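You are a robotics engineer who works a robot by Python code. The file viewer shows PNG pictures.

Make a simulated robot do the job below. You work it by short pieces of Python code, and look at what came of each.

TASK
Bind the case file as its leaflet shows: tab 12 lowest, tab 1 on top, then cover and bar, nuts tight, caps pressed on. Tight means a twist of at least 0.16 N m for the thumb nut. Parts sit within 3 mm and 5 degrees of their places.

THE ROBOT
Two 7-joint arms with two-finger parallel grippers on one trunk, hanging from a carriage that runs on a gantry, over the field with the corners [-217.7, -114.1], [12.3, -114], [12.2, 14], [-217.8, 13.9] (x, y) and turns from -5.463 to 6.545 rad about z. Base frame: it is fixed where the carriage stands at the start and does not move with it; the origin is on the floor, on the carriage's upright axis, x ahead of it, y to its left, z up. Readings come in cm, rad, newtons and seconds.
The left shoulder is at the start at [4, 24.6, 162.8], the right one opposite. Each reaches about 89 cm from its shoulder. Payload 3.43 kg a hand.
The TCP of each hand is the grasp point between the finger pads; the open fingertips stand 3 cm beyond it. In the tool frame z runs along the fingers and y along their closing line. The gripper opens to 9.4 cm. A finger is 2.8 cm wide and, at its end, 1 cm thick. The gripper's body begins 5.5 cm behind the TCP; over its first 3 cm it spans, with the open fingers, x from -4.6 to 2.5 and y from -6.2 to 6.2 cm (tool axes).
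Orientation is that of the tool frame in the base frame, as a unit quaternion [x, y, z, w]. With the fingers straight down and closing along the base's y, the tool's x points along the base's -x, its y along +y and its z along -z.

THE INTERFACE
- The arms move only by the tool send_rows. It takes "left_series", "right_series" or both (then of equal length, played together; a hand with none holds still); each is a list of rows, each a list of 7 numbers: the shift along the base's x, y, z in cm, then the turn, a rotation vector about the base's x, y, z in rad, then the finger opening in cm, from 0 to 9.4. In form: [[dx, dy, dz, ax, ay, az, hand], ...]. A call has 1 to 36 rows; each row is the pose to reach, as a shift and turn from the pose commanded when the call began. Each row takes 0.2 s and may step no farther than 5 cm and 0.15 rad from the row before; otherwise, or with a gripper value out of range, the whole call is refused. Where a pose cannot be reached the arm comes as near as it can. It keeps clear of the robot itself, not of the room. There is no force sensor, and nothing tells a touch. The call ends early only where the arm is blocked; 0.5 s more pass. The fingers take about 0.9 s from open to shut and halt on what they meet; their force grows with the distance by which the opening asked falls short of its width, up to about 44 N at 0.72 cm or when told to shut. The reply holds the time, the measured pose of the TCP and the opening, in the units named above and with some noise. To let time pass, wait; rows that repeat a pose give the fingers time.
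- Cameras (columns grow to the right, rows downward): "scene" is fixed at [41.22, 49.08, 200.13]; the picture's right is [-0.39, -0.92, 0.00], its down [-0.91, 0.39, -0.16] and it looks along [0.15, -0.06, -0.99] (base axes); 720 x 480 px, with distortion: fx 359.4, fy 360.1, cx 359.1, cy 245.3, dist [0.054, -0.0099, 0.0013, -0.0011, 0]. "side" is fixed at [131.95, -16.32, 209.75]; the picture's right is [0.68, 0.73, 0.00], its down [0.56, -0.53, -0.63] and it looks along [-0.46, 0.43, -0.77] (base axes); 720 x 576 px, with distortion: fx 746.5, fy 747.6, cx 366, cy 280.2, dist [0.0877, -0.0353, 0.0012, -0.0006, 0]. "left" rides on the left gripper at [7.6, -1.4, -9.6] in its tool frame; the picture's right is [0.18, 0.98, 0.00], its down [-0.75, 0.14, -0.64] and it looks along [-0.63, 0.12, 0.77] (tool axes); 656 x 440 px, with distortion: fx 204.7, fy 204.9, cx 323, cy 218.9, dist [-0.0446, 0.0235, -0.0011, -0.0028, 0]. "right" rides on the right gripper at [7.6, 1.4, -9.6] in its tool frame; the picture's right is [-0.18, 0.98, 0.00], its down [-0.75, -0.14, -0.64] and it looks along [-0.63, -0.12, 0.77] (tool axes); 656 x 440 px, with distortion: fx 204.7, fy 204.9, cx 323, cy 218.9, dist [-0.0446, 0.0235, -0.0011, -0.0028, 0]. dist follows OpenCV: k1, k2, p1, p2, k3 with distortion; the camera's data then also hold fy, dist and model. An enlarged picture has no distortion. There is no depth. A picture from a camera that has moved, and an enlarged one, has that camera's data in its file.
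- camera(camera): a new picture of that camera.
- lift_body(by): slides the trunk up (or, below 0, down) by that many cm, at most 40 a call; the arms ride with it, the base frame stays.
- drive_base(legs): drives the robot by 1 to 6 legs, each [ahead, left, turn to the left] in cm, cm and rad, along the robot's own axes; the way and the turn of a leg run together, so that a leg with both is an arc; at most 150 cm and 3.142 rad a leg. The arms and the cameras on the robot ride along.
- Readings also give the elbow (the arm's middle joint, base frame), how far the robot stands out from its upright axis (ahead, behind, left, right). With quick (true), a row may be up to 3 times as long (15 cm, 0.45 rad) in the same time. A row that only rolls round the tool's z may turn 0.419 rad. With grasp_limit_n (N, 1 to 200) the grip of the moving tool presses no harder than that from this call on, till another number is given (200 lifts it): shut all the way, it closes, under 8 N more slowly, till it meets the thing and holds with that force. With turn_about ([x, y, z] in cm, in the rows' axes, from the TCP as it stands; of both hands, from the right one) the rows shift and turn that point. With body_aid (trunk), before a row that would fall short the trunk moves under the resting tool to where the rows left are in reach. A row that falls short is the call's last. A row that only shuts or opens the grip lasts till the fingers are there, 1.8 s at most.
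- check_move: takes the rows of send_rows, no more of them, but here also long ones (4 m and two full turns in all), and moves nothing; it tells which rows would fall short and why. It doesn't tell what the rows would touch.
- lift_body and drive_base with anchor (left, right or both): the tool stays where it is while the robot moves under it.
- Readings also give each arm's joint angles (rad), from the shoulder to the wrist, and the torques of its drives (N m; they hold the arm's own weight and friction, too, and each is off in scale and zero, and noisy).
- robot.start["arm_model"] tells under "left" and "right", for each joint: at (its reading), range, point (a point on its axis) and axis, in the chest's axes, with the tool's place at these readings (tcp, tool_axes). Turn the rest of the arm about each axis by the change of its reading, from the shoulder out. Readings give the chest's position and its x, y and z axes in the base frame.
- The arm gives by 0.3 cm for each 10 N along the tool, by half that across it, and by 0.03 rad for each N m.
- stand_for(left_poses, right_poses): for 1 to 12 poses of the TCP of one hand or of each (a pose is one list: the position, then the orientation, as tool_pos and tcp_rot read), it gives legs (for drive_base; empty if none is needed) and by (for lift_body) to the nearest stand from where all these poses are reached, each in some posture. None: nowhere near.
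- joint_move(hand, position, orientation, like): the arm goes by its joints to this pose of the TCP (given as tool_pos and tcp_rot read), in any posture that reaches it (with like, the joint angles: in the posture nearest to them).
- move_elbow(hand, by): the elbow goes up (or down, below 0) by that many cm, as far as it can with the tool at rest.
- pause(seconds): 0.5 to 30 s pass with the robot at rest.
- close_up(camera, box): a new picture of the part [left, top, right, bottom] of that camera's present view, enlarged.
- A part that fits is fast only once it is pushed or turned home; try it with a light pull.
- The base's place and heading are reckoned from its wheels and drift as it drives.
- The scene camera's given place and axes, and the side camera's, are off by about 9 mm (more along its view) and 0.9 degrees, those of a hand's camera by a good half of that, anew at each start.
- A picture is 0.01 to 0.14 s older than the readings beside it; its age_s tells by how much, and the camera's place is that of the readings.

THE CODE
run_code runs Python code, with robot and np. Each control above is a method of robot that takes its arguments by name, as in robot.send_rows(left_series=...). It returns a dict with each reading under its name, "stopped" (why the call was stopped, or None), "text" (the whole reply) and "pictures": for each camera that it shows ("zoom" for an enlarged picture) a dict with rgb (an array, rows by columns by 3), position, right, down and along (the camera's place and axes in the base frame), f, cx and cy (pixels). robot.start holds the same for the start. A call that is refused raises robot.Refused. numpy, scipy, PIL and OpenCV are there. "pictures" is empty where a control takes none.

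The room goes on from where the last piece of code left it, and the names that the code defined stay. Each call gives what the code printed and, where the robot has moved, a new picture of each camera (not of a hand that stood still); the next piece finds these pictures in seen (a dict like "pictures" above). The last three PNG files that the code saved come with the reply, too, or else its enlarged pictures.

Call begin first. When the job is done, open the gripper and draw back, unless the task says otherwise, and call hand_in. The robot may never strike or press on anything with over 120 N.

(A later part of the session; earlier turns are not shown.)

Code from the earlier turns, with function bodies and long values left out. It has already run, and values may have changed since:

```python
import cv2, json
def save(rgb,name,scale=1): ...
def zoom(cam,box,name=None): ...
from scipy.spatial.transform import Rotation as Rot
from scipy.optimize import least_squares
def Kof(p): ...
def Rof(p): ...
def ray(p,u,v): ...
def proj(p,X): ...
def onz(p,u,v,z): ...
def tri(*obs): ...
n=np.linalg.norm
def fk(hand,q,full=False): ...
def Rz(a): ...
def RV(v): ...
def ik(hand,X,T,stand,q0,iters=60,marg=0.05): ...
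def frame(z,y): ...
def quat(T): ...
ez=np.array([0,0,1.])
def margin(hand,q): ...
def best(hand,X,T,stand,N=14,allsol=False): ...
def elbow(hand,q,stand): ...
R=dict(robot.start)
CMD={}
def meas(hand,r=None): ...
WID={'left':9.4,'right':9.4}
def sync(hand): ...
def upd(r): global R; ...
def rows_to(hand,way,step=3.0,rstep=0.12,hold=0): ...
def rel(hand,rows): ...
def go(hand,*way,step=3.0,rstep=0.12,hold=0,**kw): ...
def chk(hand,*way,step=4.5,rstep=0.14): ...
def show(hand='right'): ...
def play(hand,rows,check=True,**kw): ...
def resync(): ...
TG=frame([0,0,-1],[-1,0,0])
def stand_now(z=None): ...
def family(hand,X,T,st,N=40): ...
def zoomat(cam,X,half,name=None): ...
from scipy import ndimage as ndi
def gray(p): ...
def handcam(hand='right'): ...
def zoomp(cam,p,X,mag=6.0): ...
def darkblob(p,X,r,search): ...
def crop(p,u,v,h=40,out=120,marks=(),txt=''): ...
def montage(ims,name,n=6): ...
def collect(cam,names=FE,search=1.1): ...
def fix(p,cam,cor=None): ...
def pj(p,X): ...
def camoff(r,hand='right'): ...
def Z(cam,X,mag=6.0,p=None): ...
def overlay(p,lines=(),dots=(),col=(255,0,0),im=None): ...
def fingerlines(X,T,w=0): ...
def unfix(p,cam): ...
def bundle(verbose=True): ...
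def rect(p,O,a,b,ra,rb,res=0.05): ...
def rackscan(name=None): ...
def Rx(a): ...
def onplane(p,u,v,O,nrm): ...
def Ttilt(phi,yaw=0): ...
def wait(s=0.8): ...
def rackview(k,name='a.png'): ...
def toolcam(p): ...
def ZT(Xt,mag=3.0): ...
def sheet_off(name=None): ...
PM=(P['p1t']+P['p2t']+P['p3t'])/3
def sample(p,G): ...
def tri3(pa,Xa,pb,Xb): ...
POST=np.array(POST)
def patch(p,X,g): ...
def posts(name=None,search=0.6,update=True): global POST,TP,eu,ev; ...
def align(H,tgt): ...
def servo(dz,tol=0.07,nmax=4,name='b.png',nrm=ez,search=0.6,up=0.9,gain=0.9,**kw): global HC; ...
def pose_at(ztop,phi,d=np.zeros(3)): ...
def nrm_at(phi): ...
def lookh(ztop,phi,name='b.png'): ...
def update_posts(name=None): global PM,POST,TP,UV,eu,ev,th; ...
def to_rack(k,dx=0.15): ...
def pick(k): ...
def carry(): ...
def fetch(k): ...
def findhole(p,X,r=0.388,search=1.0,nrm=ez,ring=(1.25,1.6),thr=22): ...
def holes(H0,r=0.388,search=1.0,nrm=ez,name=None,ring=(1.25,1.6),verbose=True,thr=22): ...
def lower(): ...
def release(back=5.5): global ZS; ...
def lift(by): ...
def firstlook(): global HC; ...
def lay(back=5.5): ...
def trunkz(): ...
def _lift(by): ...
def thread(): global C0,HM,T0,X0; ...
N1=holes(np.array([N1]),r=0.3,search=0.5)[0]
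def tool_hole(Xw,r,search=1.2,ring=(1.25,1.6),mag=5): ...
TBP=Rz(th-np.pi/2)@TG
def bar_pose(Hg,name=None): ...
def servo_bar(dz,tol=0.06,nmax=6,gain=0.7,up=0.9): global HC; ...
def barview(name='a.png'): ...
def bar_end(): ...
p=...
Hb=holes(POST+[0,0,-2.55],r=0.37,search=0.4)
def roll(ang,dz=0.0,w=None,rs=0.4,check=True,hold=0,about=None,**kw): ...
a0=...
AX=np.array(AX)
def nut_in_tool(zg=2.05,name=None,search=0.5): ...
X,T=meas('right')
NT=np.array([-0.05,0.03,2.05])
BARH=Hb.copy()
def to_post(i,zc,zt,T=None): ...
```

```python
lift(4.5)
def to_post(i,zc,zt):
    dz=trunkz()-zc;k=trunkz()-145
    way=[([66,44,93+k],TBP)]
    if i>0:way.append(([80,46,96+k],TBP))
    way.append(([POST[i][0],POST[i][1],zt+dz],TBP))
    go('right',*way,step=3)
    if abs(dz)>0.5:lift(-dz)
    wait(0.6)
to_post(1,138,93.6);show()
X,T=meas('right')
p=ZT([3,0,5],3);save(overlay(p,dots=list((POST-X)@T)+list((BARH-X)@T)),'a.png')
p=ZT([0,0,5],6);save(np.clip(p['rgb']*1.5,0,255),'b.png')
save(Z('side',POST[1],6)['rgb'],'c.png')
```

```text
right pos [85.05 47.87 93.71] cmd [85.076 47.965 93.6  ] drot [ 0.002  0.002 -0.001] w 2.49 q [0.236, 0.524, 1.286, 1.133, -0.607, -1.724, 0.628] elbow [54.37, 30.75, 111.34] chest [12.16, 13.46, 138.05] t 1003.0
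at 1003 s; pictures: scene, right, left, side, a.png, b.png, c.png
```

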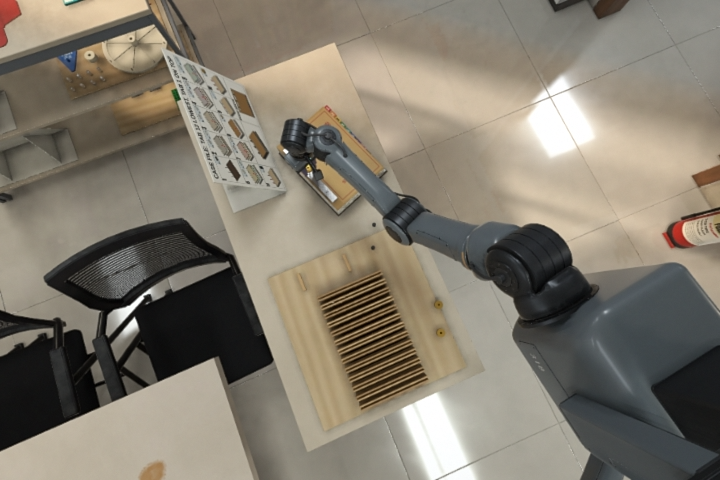

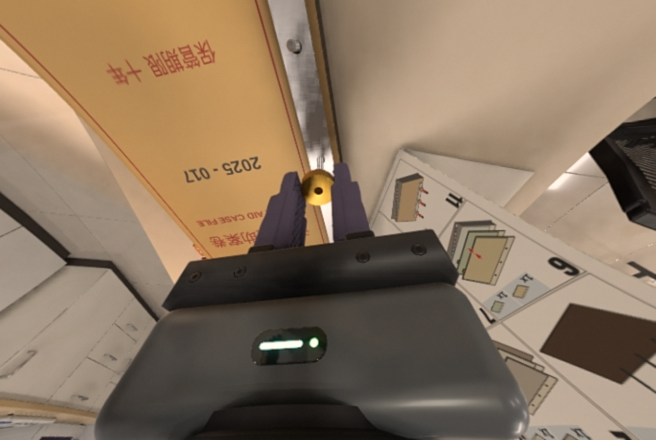

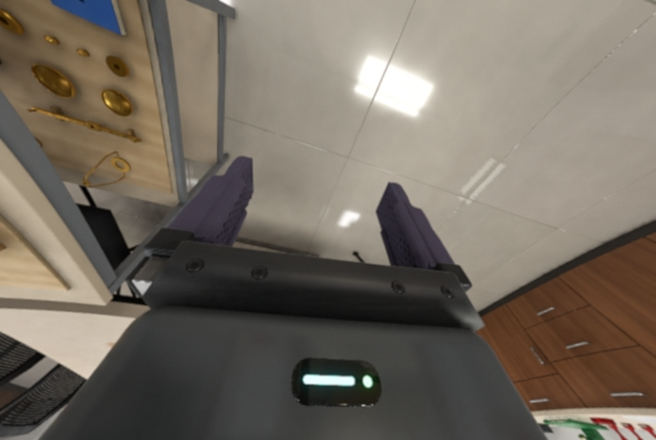

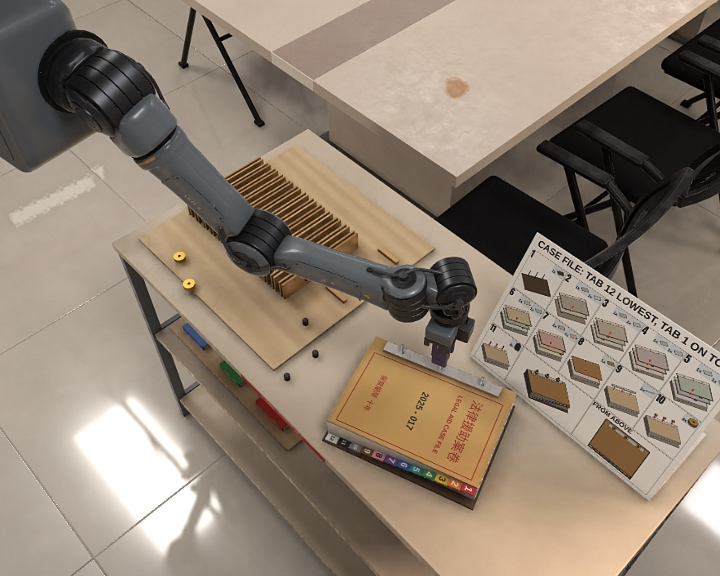

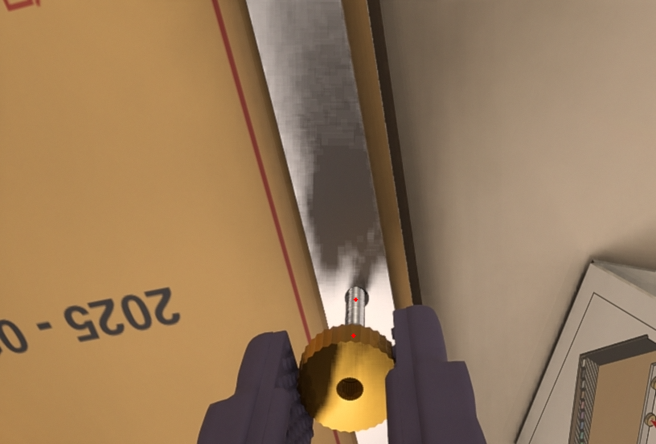

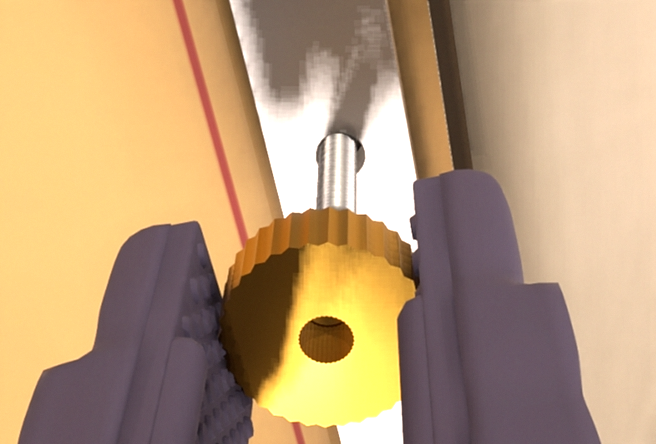

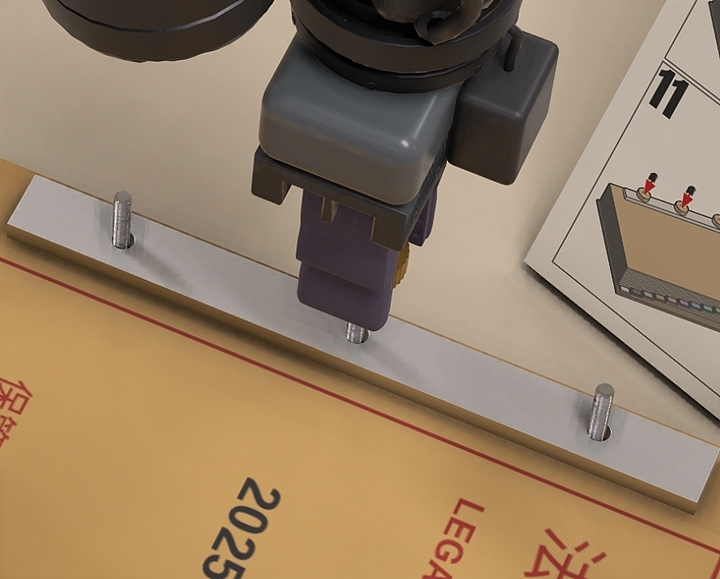

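```python
def circ(p,Xt,r,nrm,search=0.3,arc=None,pol=0,step=0.01):
    # circle of known radius by radial gradient; returns centre, score
    a=np.array([1.,0,0]);a=a-nrm*(a@nrm);a/=n(a);b=np.cross(nrm,a)
    g=np.arange(-search-r-0.1,search+r+0.1+1e-9,step);im=sample(p,Xt+g[None,:,None]*a+g[:,None,None]*b).mean(2)
    im=ndi.gaussian_filter(im,0.018/step);gy,gx=np.gradient(im)
    an=np.linspace(0,2*np.pi,72,endpoint=False)
    if arc is not None:an=an[arc(np.cos(an),np.sin(an))]
    c=np.arange(-search,search+1e-9,step);S=np.zeros((len(c),len(c)))
    for t in an:
        yy=(c[:,None]+r*np.sin(t)-g[0])/step+0*c[None];xx=(c[None]+r*np.cos(t)-g[0])/step+0*c[:,None]
        ax=ndi.map_coordinates(gx,[yy,xx],order=1);ay=ndi.map_coordinates(gy,[yy,xx],order=1)
        d=ax*np.cos(t)+ay*np.sin(t);tt=np.abs(-ax*np.sin(t)+ay*np.cos(t))
        d=np.abs(d) if pol==0 else np.maximum(d*pol,0)
        S+=np.sqrt(np.maximum(d-tt,0))
    i,j=np.unravel_index(S.argmax(),S.shape);return Xt+c[j]*a+c[i]*b,S.max()/len(an)
def tcrop(p,C,r,h=0.8,out=160):
    im,A,B=rect(p,C,[0,1,0],[-1,0,0],(-h,h),(-h,h),2*h/out);im=np.ascontiguousarray(im[:out,:out])
    for t in np.linspace(0,2*np.pi,16,endpoint=False):cv2.circle(im,(int((out/2+r*np.cos(t)*out/2/h)*16),int((out/2+r*np.sin(t)*out/2/h)*16)),10,(255,0,0),-1,cv2.LINE_AA,4)
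    return im
def post_in_tool(i,j,name=None,search=0.3):
    X,T=meas('right');nz=T.T@ez
    A=(BARH[i]-X)@T;pa=ZT(A,6);Ca,sa=circ(pa,A,0.372,nz,search,arc=lambda c,s:c>-0.45,pol=1)
    B=(POST[j]-X)@T;pb=ZT(B,6);Cb,sb=circ(pb,B,0.205,nz,search)
    if name:montage([tcrop(pa,Ca,.372),tcrop(pb,Cb,.205)],name,2)
    ua,ub=pj(pa,Ca)[0],pj(pb,Cb)[0]
    def res(x):
        Tt=T@Rz(x[3]);o=[]
        for p_,Xw,u in ((pa,BARH[i],ua),(pb,POST[j],ub)):
            q,d=pj(p_,(Xw-X-x[:3])@Tt);o+=list((q-u)*d/p_['f']/0.015)
        return o+[x[2]/0.15,x[3]/0.01]
    s=least_squares(res,np.zeros(4));Xe=X+s.x[:3];Te=T@Rz(s.x[3])
    print('  d own',(Ca-A)[:2],'d nb',(Cb-B)[:2],'sc %.2f %.2f'%(sa,sb),'corr',s.x)
    return (POST[i]-Xe)@Te,Xe,Te
print(post_in_tool(1,0,'a.png')[0]);print(nut_in_tool())
```

```text
d own [0.05 0.05] d nb [-0.2  0.3] sc 3.20 1.51 corr [-0.162 -0.079  0.506 -0.028]
[-0.248  0.079  5.389]
(array([-0.046,  0.03 ,  2.05 ]), np.float64(0.3350847045388071), np.float64(1.0))
at 1003 s; pictures: a.png
```

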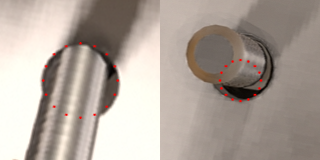

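```python
def circ(p,Xt,rr,nrm,search=0.3,arc=None,pol=0,step=0.01):
    rr=np.atleast_1d(rr);a=np.array([1.,0,0]);a=a-nrm*(a@nrm);a/=n(a);b=np.cross(nrm,a);r=rr.max()
    g=np.arange(-search-r-0.1,search+r+0.1+1e-9,step);im3=sample(p,Xt+g[None,:,None]*a+g[:,None,None]*b)
    chs=[im3.mean(2)] if pol else [im3.mean(2),im3[...,0]-im3[...,2]]
    Gs=[np.gradient(ndi.gaussian_filter(im,0.015/step)) for im in chs]
    an=np.linspace(0,2*np.pi,60,endpoint=False)
    if arc is not None:an=an[arc(np.cos(an),np.sin(an))]
    c=np.arange(-search,search+1e-9,step);S=np.zeros((len(c),len(c)))
    for r in rr:
      for t in an:
        yy=(c[:,None]+r*np.sin(t)-g[0])/step+0*c[None];xx=(c[None]+r*np.cos(t)-g[0])/step+0*c[:,None];v=0
        for gy,gx in Gs:
            ax=ndi.map_coordinates(gx,[yy,xx],order=1);ay=ndi.map_coordinates(gy,[yy,xx],order=1)
            d=ax*np.cos(t)+ay*np.sin(t);tt=np.abs(-ax*np.sin(t)+ay*np.cos(t))
            d=np.abs(d) if pol==0 else np.maximum(d*pol,0);v=v+np.maximum(d-1.5*tt,0)
        S+=np.sqrt(np.minimum(v,6))
    i,j=np.unravel_index(S.argmax(),S.shape);return Xt+c[j]*a+c[i]*b,S.max()/len(an)/len(rr)
def post_in_tool(i,j,name=None,search=0.3):
    X,T=meas('right');nz=T.T@ez
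    A=(BARH[i]-X)@T;pa=ZT(A,6);Ca,sa=circ(pa,A,0.372,nz,search,arc=lambda c,s:c>-0.45,pol=1)
    B=(POST[j]-X)@T;pb=ZT(B,6);Cb,sb=circ(pb,B,[0.205,0.297],nz,search)
    if name:montage([tcrop(pa,Ca,.372),tcrop(pb,Cb,.205)],name,2)
    ua,ub=pj(pa,Ca)[0],pj(pb,Cb)[0]
    def res(x):
        Tt=T@Rz(x[3]);o=[]
        for p_,Xw,u in ((pa,BARH[i],ua),(pb,POST[j],ub)):
            q,d=pj(p_,(Xw-X-x[:3])@Tt);o+=list((q-u)*d/p_['f']/0.015)
        return o+[x[2]/0.15,x[3]/0.01]
    s=least_squares(res,np.zeros(4));Xe=X+s.x[:3];Te=T@Rz(s.x[3])
    print('  d own',(Ca-A)[:2],'d nb',(Cb-B)[:2],'sc %.2f %.2f'%(sa,sb),'corr',s.x)
    return (POST[i]-Xe)@Te,Xe,Te
print(post_in_tool(1,0,'a.png')[0])
```

```text
d own [0.05 0.04] d nb [0.06 0.03] sc 1.80 2.19 corr [ 0.07  -0.018 -0.02   0.001]
[-0.006  0.111  4.863]
at 1003 s; pictures: a.png
```

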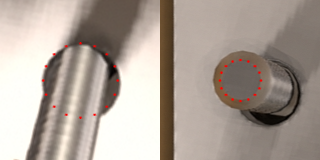

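```python
def servo_part(i,j,NT,zt,tol=0.045,nmax=7,up=0.7):
    for it in range(nmax+1):
        pt,Xe,Te=post_in_tool(i,j,'b.png');e=pt-[NT[0],NT[1],zt]
        nz=Te.T@ez;print(' err',e,'tilt',nz[:2])
        if n(e[:2])<tol and abs(e[2])<0.2:return True
        if it==nmax:break
        X,T=CMD['right'];Xn=X+T@(e*[0.6,0.6,0.9] if n(e[:2])<0.15 else e*0.9)
        play('right',rows_to('right',[(Xn+[0,0,up],T)],1.5,0.05,hold=1)+[(Xn+[0,0,up*s],T,WID['right']) for s in (.67,.33,0)]);wait(0.5)
    return False
def nutstate(i,j,name='a.png'):
    pt,Xe,Te=post_in_tool(i,j);f=nut_in_tool(NT[2],name)
    print('post in tool',pt,'nut',None if f is None else f[0],'tcp z',R['right_tool_pos'][2],'cmd',round(CMD['right'][0][2],2),'tq',R['right_joint torques'],'w',R['right_width'])
if servo_part(1,0,NT,3.73):
    nutstate(1,0)
    X,T=CMD['right'];go('right',(X-[0,0,0.7],T),step=0.15);wait(0.5);nutstate(1,0)
```

```text
d own [0.05 0.04] d nb [0.06 0.03] sc 1.80 2.14 corr [ 0.07  -0.018 -0.02   0.001]
 err [0.044 0.081 1.133] tilt [0.002 0.002]
  d own [0.03 0.04] d nb [0.08 0.02] sc 1.72 2.24 corr [ 0.088 -0.02  -0.094  0.002]
 err [0.025 0.076 0.119] tilt [0.002 0.002]
  d own [-0.04  0.09] d nb [-0.02  0.07] sc 1.72 2.26 corr [ 0.012 -0.095 -0.038  0.002]
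 err [-0.029  0.062 -0.005] tilt [0.002 0.002]
  d own [-0.04  0.09] d nb [-0.01  0.08] sc 1.72 2.20 corr [ 0.022 -0.094 -0.056  0.001]
 err [-0.018  0.002 -0.024] tilt [0.002 0.002]
  d own [-0.04  0.09] d nb [-0.01  0.07] sc 1.71 2.19 corr [ 0.021 -0.094 -0.056  0.002]
post in tool [-0.068  0.031  3.706] nut [-0.046  0.03   2.05 ] tcp z 92.59 cmd 92.48 tq [9.37, 12.63, 0.1, 8.07, -0.01, -0.19, -0.02] w 2.49
  d own [-0.04 -0.04] d nb [ 0.02 -0.06] sc 1.03 2.24 corr [ 0.004  0.032 -0.108  0.002]
post in tool [-0.061  0.045  2.975] nut [-0.046  0.03   2.05 ] tcp z 91.91 cmd 91.78 tq [9.28, 12.36, 0.08, 8.17, 0.03, -0.17, 0.03] w 2.49
at 1010 s; pictures: scene, right, side, b.png, a.png
```

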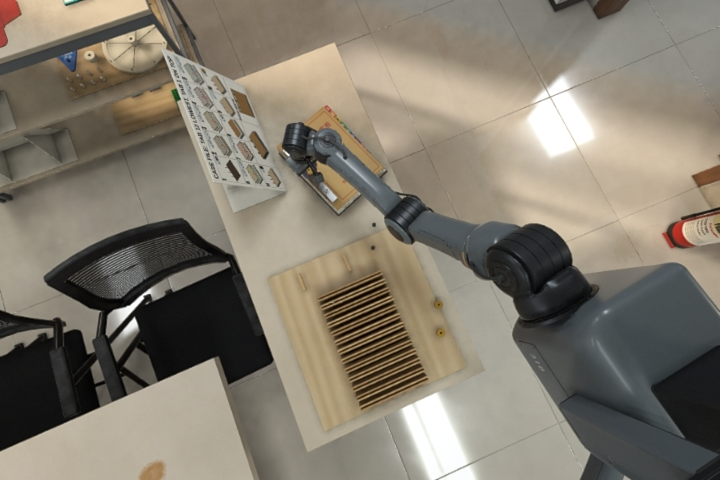

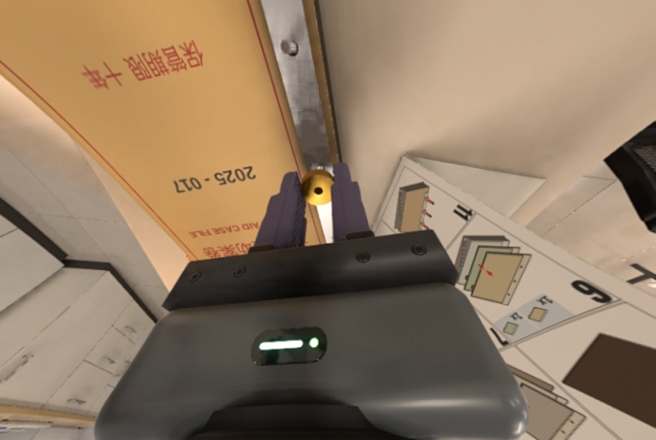

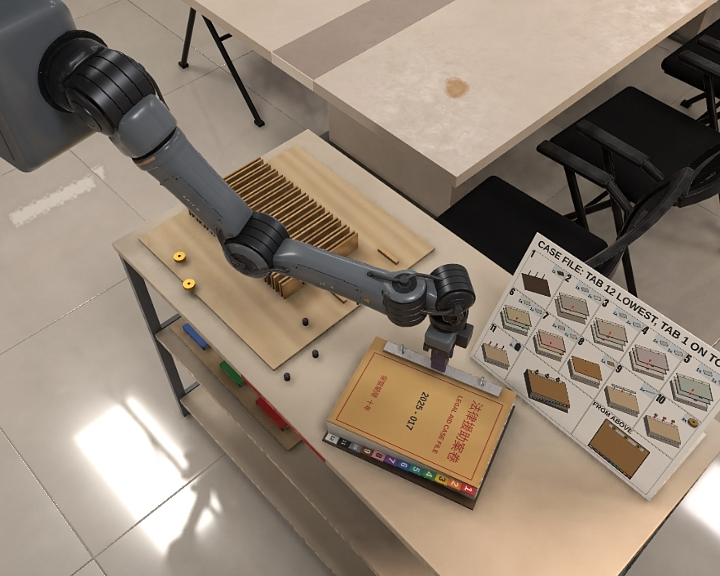

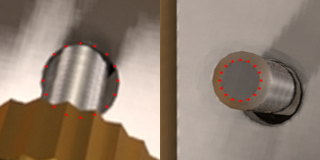

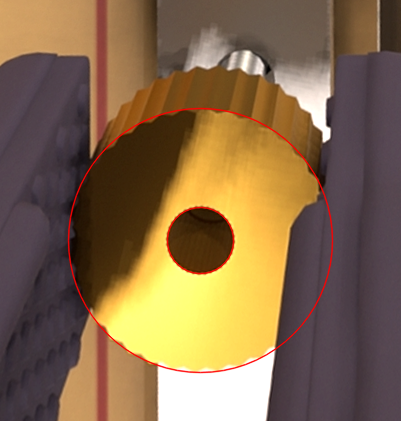

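```python
def wrench(tau0):
    q=R['right_joint angles'];Xf,Tf,pp,axs=fk('right',q,True);A=np.array(R['chest axes']).T
    J=np.cross(axs,(Xf+Tf@[0,0,2.5]-pp)/100)@A.T
    return -np.linalg.lstsq(J,np.array(R['right_joint torques'])-tau0,rcond=None)[0]
def probe(total,step=0.25,Fmax=3.5):
    tau0=np.array(R['right_joint torques']);d=0
    while d<total-1e-6:
        s=min(step,total-d);X,T=CMD['right'];go('right',(X-[0,0,s],T),step=0.13,check=False);wait(0.5);d+=s
        F=wrench(tau0);print('cmd %.2f meas %.2f'%(CMD['right'][0][2],R['right_tool_pos'][2]),'F',F.round(1))
        if F[2]>Fmax:break
    return tau0
tau0=probe(2.2);f=nut_in_tool(NT[2],'a.png');print(f)
save(Z('side',POST[1],6)['rgb'],'c.png',0.7)
```

```text
cmd 91.53 meas 91.64 F [-0.8  1.5  1.1]
cmd 91.28 meas 91.39 F [-0.4  0.7 -0.3]
cmd 91.03 meas 91.15 F [-0.8  0.1  0.8]
cmd 90.78 meas 90.83 F [-0.8  1.1  0.6]
cmd 90.53 meas 90.63 F [-0.8  0.8  0.7]
cmd 90.28 meas 90.37 F [-0.4  0.7  0.5]
cmd 90.03 meas 90.34 F [-2.   0.1  2.6]
cmd 89.78 meas 90.11 F [-6.2 -0.3  8.5]
(array([0.228, 0.184, 2.05 ]), np.float64(0.32649184610322113), np.float64(0.6458333333333334))
at 1020 s; pictures: scene, right, side, a.png, c.png
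```

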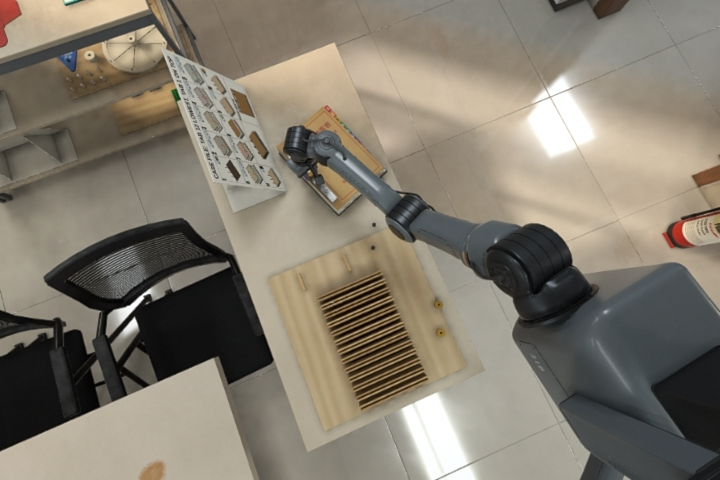

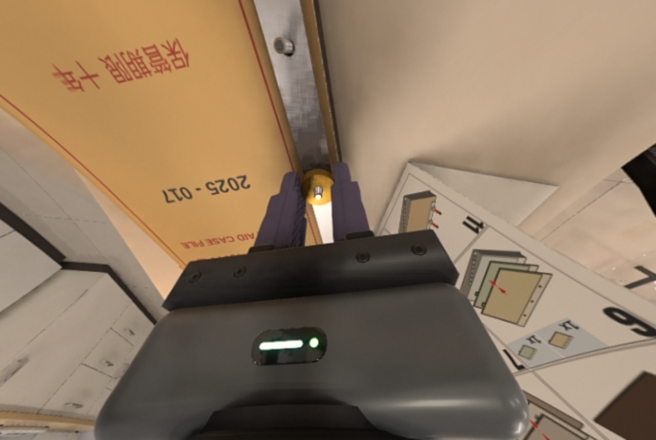

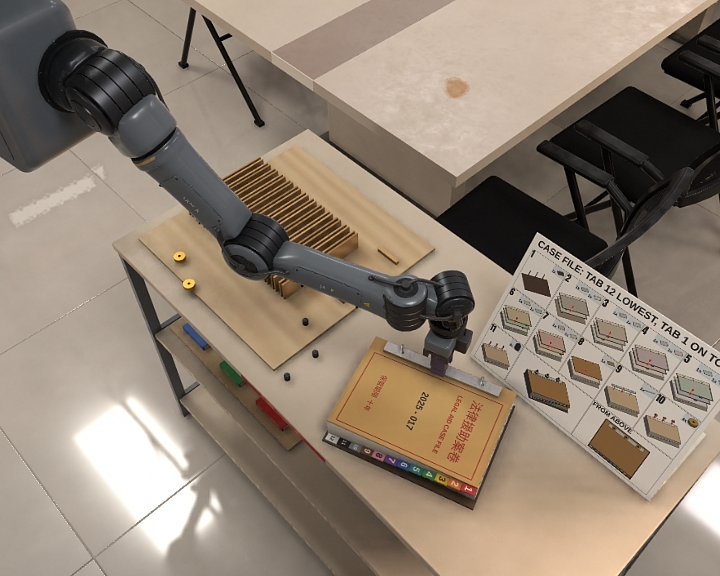

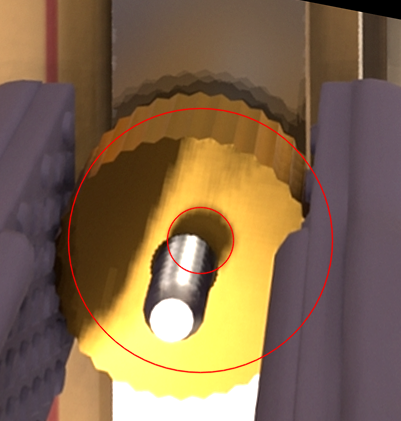

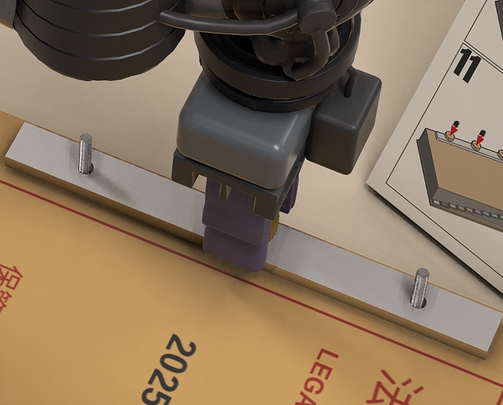

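```python
def tipz(name=None):
    # height of the post tip in the tool frame, taking it to lie on the nut's axis
    p=ZT([0,0,1.5],6);best=None
    C,s=circ(p,np.array([NT[0],NT[1],1.0]),[0.205,0.297],np.array([0,0,-1.]),0.45)
    o=p['position'];d=C-o;t=(NT[0]-o[0])/d[0];Y=o+d*t
    if name:save(np.clip(p['rgb']*1.2,0,255),name)
    return Y,s
X,T=CMD['right'];go('right',(X+[0,0,0.17],T),step=0.2);wait(0.5);print(wrench(tau0),R['right_joint torques'][6],tipz())
dz=0
for k in range(4):
    roll(0.7,dz,rs=0.2);wait(0.5);F=wrench(tau0)
    print('k',k,'cmd %.2f meas %.2f'%(CMD['right'][0][2],R['right_tool_pos'][2]),'F',F.round(1),'t7',R['right_joint torques'][6],'q',R['right_joint angles'][4:],'tip',tipz('a.png')[0])
    dz=float(np.clip((F[2]-3)*0.03,-0.15,0.1))
    if abs(R['right_joint torques'][6])>0.3:break
```

```text
[-3.624  0.072  4.768] 0.01 (array([-0.05 ,  0.025,  1.289]), np.float64(1.7021101765066762))
k 0 cmd 89.95 meas 90.06 F [ 2.6 -0.2 -1.3] t7 0.06 q [-0.202, -1.623, 1.025] tip [-0.05   0.002  1.305]
k 1 cmd 89.82 meas 90.13 F [ 0.5 -1.2  2.3] t7 0.0 q [0.154, -1.625, 1.424] tip [-0.05  -0.003  1.463]
k 2 cmd 89.80 meas 90.11 F [-2.8 -5.1  4.8] t7 0.06 q [0.51, -1.613, 1.815] tip [-0.05  -0.001  1.258]
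k 3 cmd 89.85 meas 89.98 F [-4.2 -6.6  6. ] t7 0.06 q [0.792, -1.587, 2.258] tip [-0.05   0.014  1.227]
at 1028 s; pictures: scene, right, side, a.png
```

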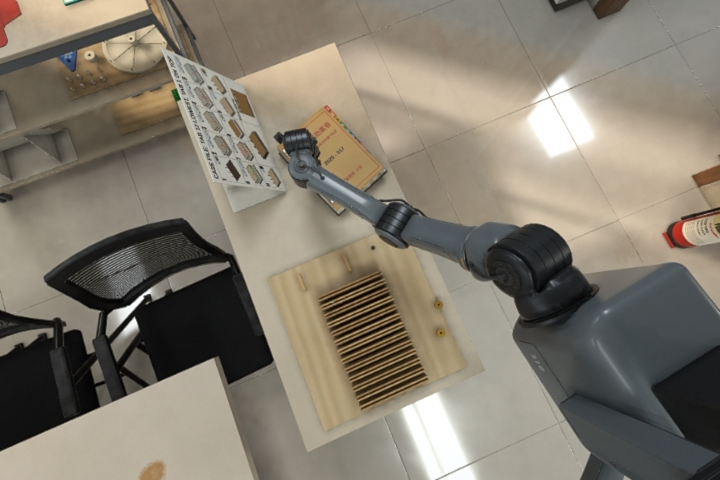

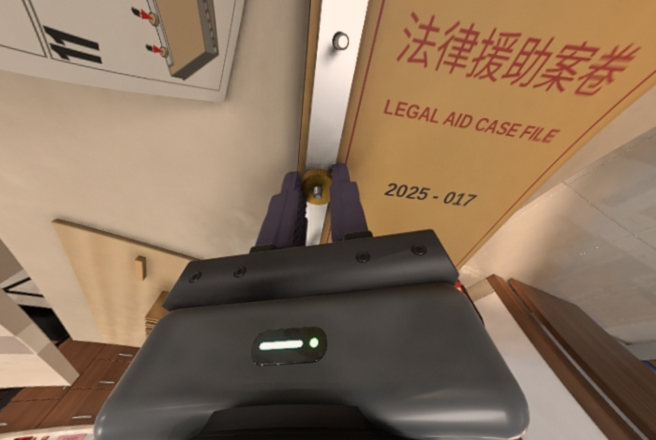

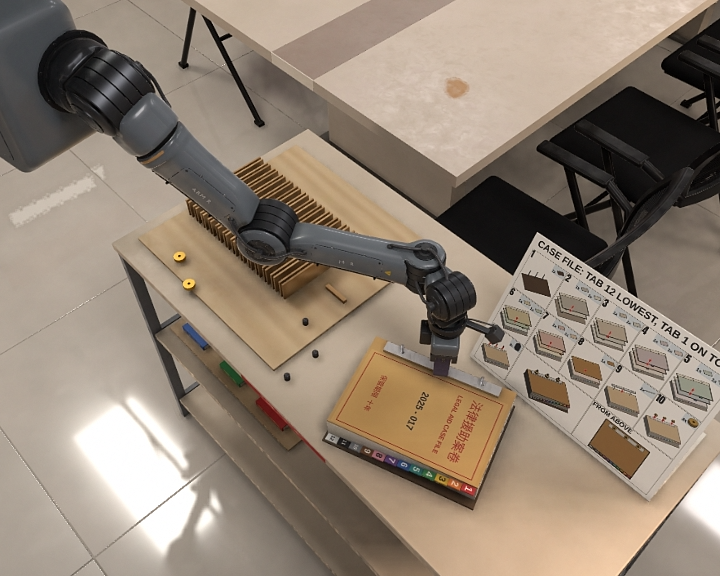

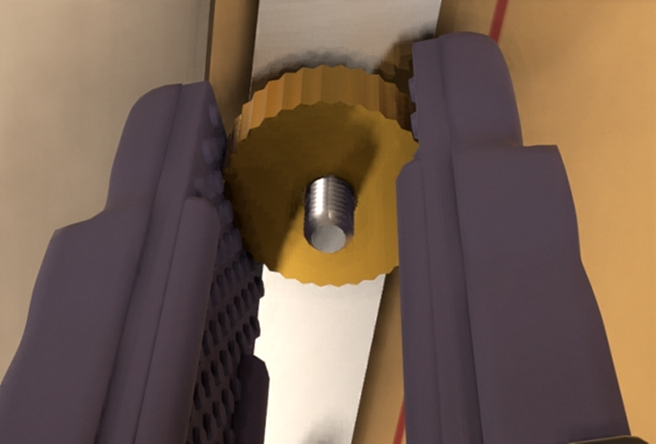

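```python
NZ=np.array([0,0,-1.])
def nutgap(name=None,zn=2.0):
    p=ZT([0,0,1.7],6)
    Cn,s1=circ(p,np.array([0,0,zn]),[1.27,1.29],NZ,0.4,arc=lambda c,s:(c<-0.7)|((c>0.75)&(s<0.4)),step=0.02)
    Ct,s2=circ(p,np.array([Cn[0],Cn[1],zn-0.9]),[0.205,0.297],NZ,0.45)
    o=p['position'];d=Ct-o;Y=o+d*(Cn[0]-o[0])/d[0]
    if name:
        t=np.linspace(0,2*np.pi,50);ring=lambda C,r:C+r*np.c_[np.cos(t),np.sin(t),0*t]
        save(overlay(p,[ring(Cn,1.28),ring(Ct,.205)]),name,0.7)
    print('  nut',Cn,'tip',Y,'stick out %.3f'%(Cn[2]-Y[2]),'sc %.2f %.2f'%(s1,s2));return Cn,Y
nutgap('a.png')
go('right',(None,None,3.7),hold=1);wait(0.5);nutgap('b.png');show();print(R['right_joint torques'])
X,T=CMD['right']
for a in (-5.0,-5.6,-6.3,-7):
    m=int(np.ceil(abs(a)/0.4));print(a,robot.check_move(right_series=[[0,0,0]+list(map(float,T[:,2]*a*i/m))+[3.7] for i in range(1,m+1)])['text'])
```

```text
nut [0.   0.02 2.  ] tip [0.    0.02  1.161] stick out 0.839 sc 1.88 1.37
  nut [-0.14  0.1   2.  ] tip [-0.14   0.053  1.145] stick out 0.855 sc 1.78 1.54
right pos [85.1  48.03 89.87] cmd [85.007 48.08  89.85 ] drot [ 0.     0.    -0.007] w 3.66 q [0.302, 0.536, 1.014, 0.967, 0.796, -1.576, 2.262] elbow [54.06, 33.17, 112.02] chest [12.16, 13.46, 138.07] t 1029.3
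[10.67, 11.99, -0.34, 7.83, 0.04, -0.1, 0.03]
-5.0 every row is in reach
-5.6 every row is in reach
-6.3 every row is in reach
Traceback (most recent call last):
  File "code82", line 15, in <module>
    m=int(np.ceil(abs(a)/0.4));print(a,robot.check_move(right_series=[[0,0,0]+list(map(float,T[:,2]*a*i/m))+[3.7] for i in range(1,m+1)])['text'])
                                       ~~~~~~~~~~~~~~~~^^^^^^^^^^^^^^^^^^^^^^^^^^^^^^^^^^^^^^^^^^^^^^^^^^^^^^^^^^^^^^^^^^^^^^^^^^^^^^^^^^
Refused: 7.0 is not a number from -6.98132 to 6.98132
at 1029 s; pictures: scene, right, side, a.png, b.png
```

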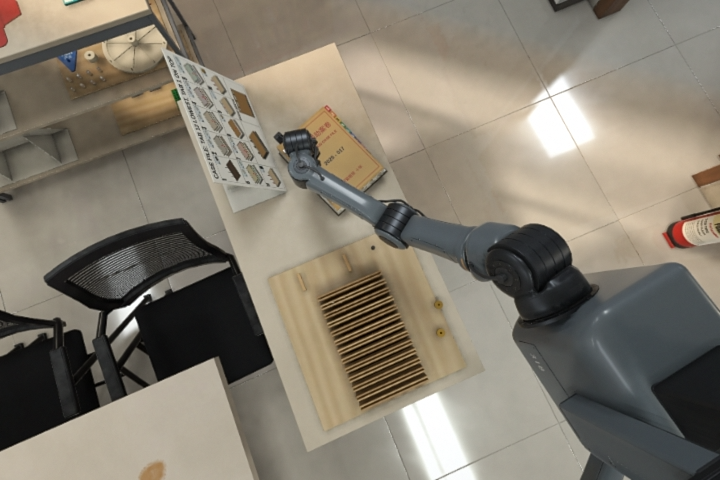

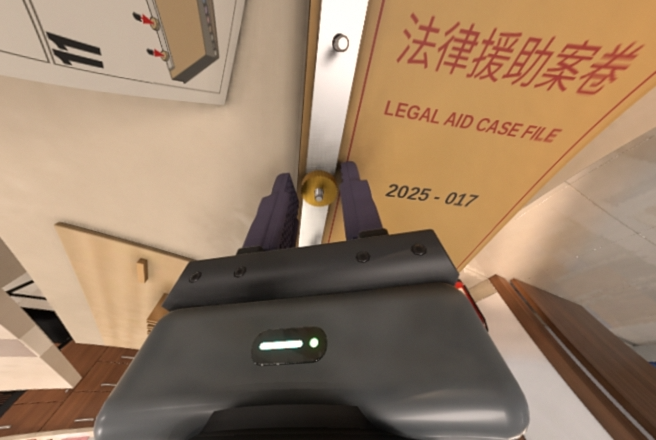

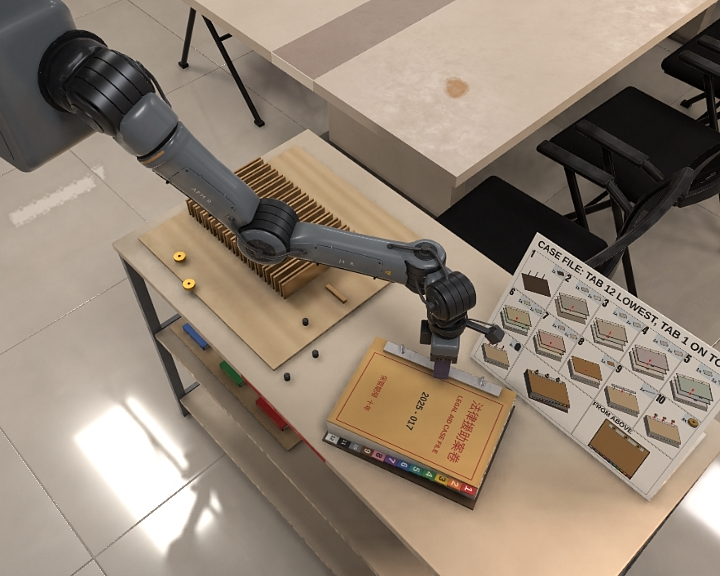

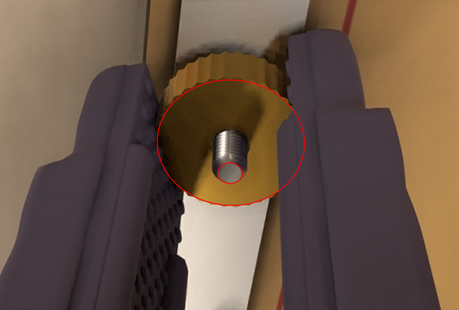

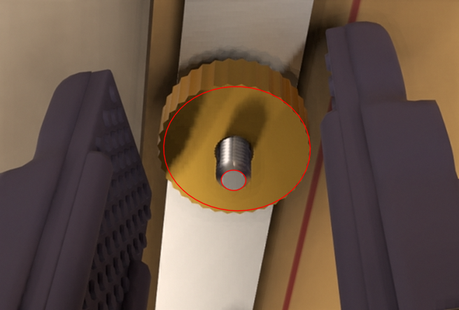

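```python
def centre_on_nut(stick,tol=0.09,name=None):
    X,T=CMD['right'];zn=X[2]-(PM[2]-stick)
    for it in range(3):
        X,T=CMD['right'];Cn,Y=nutgap(name,zn)
        e=np.r_[Cn[:2]-[-0.03,0.03],0]
        if n(e)<tol or it==2:break
        go('right',(X+T@e*0.7,T));wait(0.5)
    return Cn[2]-Y[2]
def stroke(total,sub=0.8,tmax=0.3,pitch=0.2,F=15):
    t0=R['right_joint torques'][6]
    go('right',(None,None,0.0),hold=1,grasp_limit_n=F);a=0;log=[]
    while a<total-1e-6:
        s=min(sub,total-a);roll(s,-pitch*s/2/np.pi,rs=0.2);a+=s;t7=R['right_joint torques'][6];log.append((round(a,2),t7))
        if abs(t7)>tmax:break
    print('w',R['right_width'],'t0',t0,log,'q',R['right_joint angles'][4:]);return a
roll(-5.6);wait(0.5);st=centre_on_nut(0.85,name='a.png');show()
a=stroke(5.6);nutgap('b.png');print(R['right_joint torques'])
```

```text
nut [-0.06  -0.02   1.864] tip [-0.06  -0.012  1.038] stick out 0.826 sc 2.35 1.63
right pos [85.14 47.93 89.98] cmd [85.007 48.08  89.85 ] drot [-0.002  0.002 -0.001] w 3.66 q [0.059, 0.894, 0.846, 0.66, -1.337, -1.065, -1.225] elbow [63.07, 27.7, 118.68] chest [12.16, 13.46, 138.03] t 1033.2
w 2.35 t0 0.05 [(0.8, 0.04), (1.6, 0.1), (2.4, 0.06), (3.2, 0.05), (4.0, 0.06), (4.8, 0.03), (5.6, 0.03)] q [0.803, -1.571, 2.25]
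  nut [-0.16 -0.06  2.  ] tip [-0.16   0.005  1.071] stick out 0.929 sc 1.67 1.46
[9.08, 10.74, -0.07, 6.31, 0.18, 0.33, 0.03]
at 1043 s; pictures: scene, right, side, a.png, b.png
```

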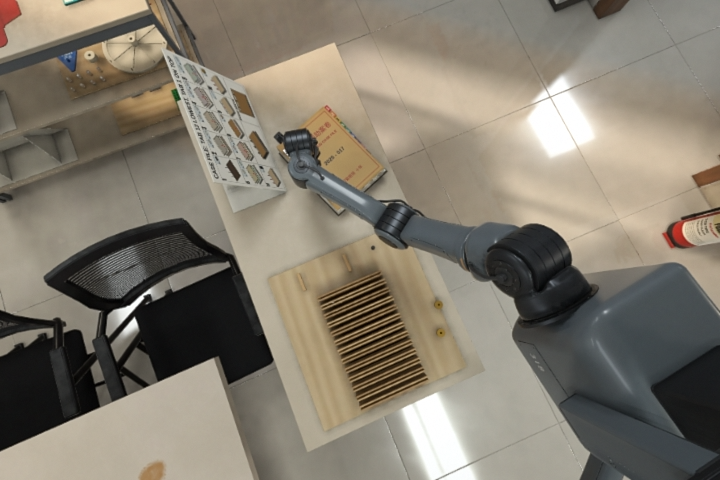

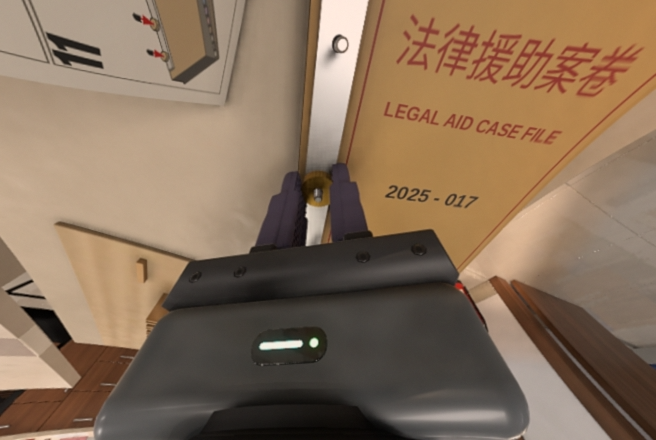

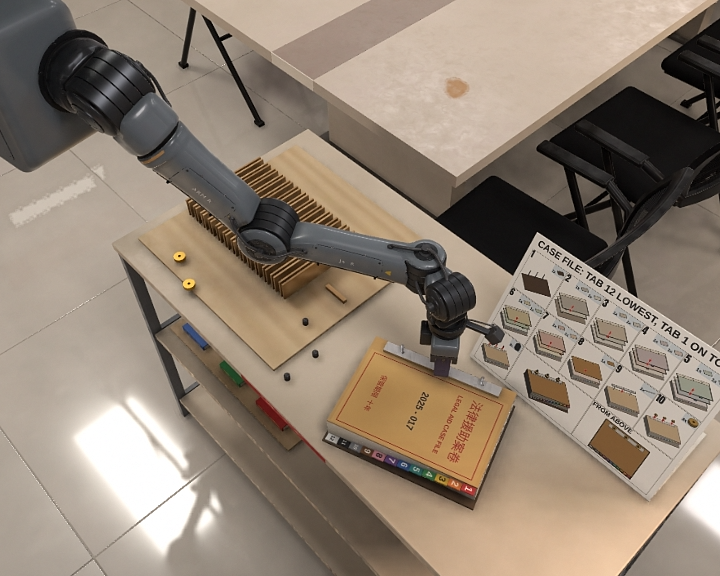

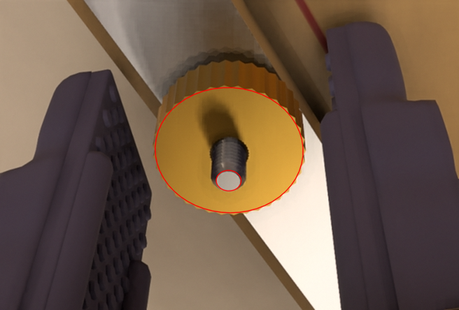

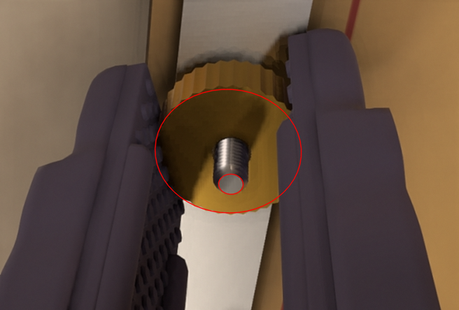

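```python
def cycle(total,sub=0.6,tmax=0.22,F=15,back=None):
    global st
    go('right',(None,None,3.7),hold=1)
    X,T=CMD['right'];roll(-(total if back is None else back),(PM[2]-st+2.02)-X[2]);wait(0.5)
    st=centre_on_nut(st,name='a.png')
    a=stroke(total,sub,tmax,0.1,F);st+=a*0.1/2/np.pi;return a
st=0.93
for k in range(4):
    a=cycle(5.0)
    if a<4.99:break
print(R['right_joint torques']);nutgap('b.png')
```

```text
nut [-0.16  0.04  2.02] tip [-0.16   0.002  1.105] stick out 0.915 sc 1.84 1.22
  nut [-0.06 -0.02  2.02] tip [-0.06  -0.025  1.09 ] stick out 0.930 sc 1.82 1.27
w 2.35 t0 0.04 [(0.6, 0.0), (1.2, 0.0), (1.8, 0.04), (2.4, 0.05), (3.0, 0.06), (3.6, 0.03), (4.2, 0.02), (4.8, 0.09), (5.0, 0.03)] q [0.771, -1.58, 2.281]
  nut [-0.02 -0.    2.02] tip [-0.02  -0.01   1.001] stick out 1.019 sc 1.88 1.27
w 2.36 t0 0.05 [(0.6, 0.05), (1.2, 0.04), (1.8, 0.05), (2.4, 0.06), (3.0, 0.03), (3.6, 0.06), (4.2, 0.06), (4.8, 0.05), (5.0, 0.0)] q [0.756, -1.58, 2.299]
  nut [ 0.04 -0.04  2.02] tip [ 0.04  -0.023  0.955] stick out 1.065 sc 1.93 1.27
  nut [-0.04  0.1   2.02] tip [-0.04   0.11   0.928] stick out 1.092 sc 1.96 1.25
w 2.35 t0 0.06 [(0.6, 0.06), (1.2, 0.02), (1.8, 0.01), (2.4, 0.05), (3.0, 0.02), (3.6, 0.07), (4.2, 0.08), (4.8, 0.09), (5.0, 0.07)] q [0.763, -1.578, 2.286]
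  nut [-0.16  0.02  2.02] tip [-0.16   0.01   0.874] stick out 1.146 sc 1.76 1.24
  nut [0.04 0.1  2.02] tip [0.04  0.114 0.897] stick out 1.123 sc 1.88 1.28
  nut [0.   0.02 2.02] tip [ 0.    -0.003  0.898] stick out 1.122 sc 1.83 1.30
w 2.53 t0 0.02 [(0.6, 0.02), (1.2, 0.04), (1.8, 0.04), (2.4, 0.04), (3.0, 0.19), (3.6, 0.04), (4.2, 0.04), (4.8, 0.05), (5.0, 0.12)] q [0.75, -1.573, 2.293]
[11.48, 12.12, -0.04, 7.43, 0.16, -0.07, 0.12]
  nut [-0.06  0.04  2.  ] tip [-0.06   0.03   0.794] stick out 1.206 sc 1.89 1.53
at 1108 s; pictures: scene, side, a.png, b.png
```

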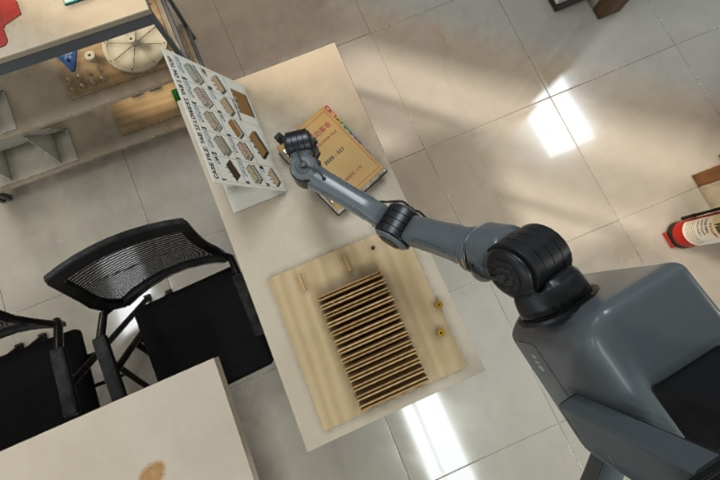

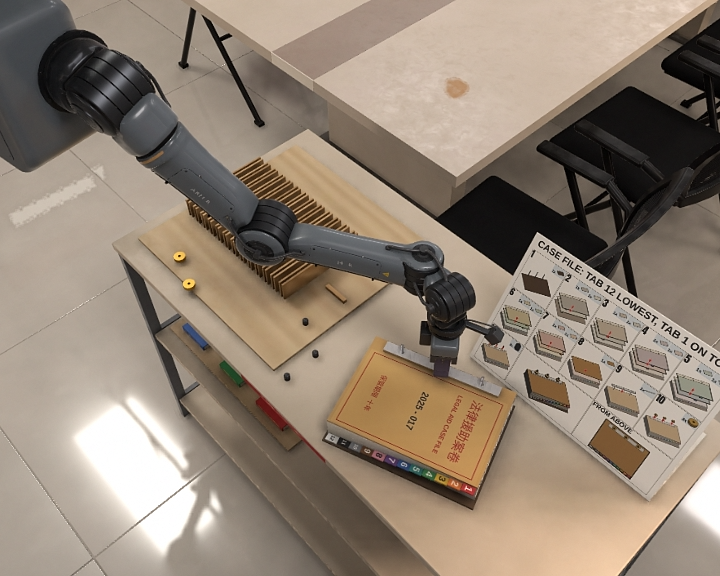

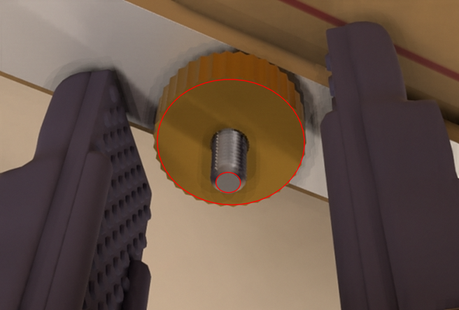

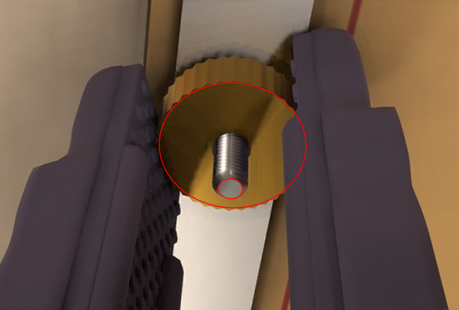

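```python
def knurl(zn=2.02,C=None):
    p=ZT([0,0,2.3],6);C=np.array([-0.03,0.03,zn]) if C is None else C
    t=np.linspace(-0.75,0.25,120);zz=np.linspace(0.25,0.75,8)
    G=np.stack([C[0]+1.29*np.cos(t)[None]+0*zz[:,None],C[1]+1.29*np.sin(t)[None]+0*zz[:,None],C[2]+zz[:,None]+0*t[None]],-1)
    g=sample(p,G).mean((0,2));g=g-ndi.gaussian_filter1d(g,14)
    return g,t,p
def phase(g,t,N): return np.angle((g*np.hanning(len(g))*np.exp(-1j*N*t)).sum())/N
go('right',(None,None,3.7),hold=1);roll(-2.4);wait(0.5);st=centre_on_nut(1.2,name='a.png')
base=[]
for a in (0.1,0.1,0.1):roll(a);wait(0.5);base.append(R['right_joint torques'][6])
print('free',base)
go('right',(None,None,0.0),hold=1,grasp_limit_n=30);wait(0.5)
g,t,p=knurl();sp=[abs((g*np.hanning(len(g))*np.exp(-1j*N*t)).sum()) for N in range(20,60)];NK=20+int(np.argmax(sp));print(NK,R['right_width'],R['right_joint torques'][6],phase(g,t,NK))
for k in range(8):
    roll(0.06);wait(0.5);g,t,p=knurl();X,T=meas('right')
    print(k,'t7',R['right_joint torques'][6],'t5',R['right_joint torques'][4],'w',R['right_width'],'ph %.3f'%phase(g,t,NK),'lag %.3f'%Rot.from_matrix(T@CMD['right'][1].T).as_rotvec()[2])
    if abs(R['right_joint torques'][6])>0.36:break
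save(p['rgb'],'b.png',0.7)
```

```text
nut [-0.16  -0.     1.969] tip [-0.16   0.02   0.824] stick out 1.145 sc 2.00 1.41
  nut [-0.06   0.02   1.969] tip [-0.06   0.048  0.835] stick out 1.134 sc 2.05 1.43
free [0.01, 0.01, 0.0]
27 2.43 0.03 -0.11449167045983988
0 t7 0.01 t5 0.0 w 2.39 ph -0.039 lag 0.003
1 t7 -0.05 t5 -0.05 w 2.37 ph 0.042 lag -0.005
2 t7 0.06 t5 0.14 w 2.36 ph 0.098 lag -0.001
3 t7 0.22 t5 0.15 w 2.36 ph -0.091 lag 0.003
4 t7 0.25 t5 0.16 w 2.36 ph -0.084 lag 0.002
5 t7 0.3 t5 0.22 w 2.36 ph -0.091 lag 0.001
6 t7 0.32 t5 0.34 w 2.33 ph -0.059 lag 0.008
7 t7 0.26 t5 0.18 w 2.37 ph 0.021 lag 0.004
at 1126 s; pictures: scene, right, side, a.png, b.png
```

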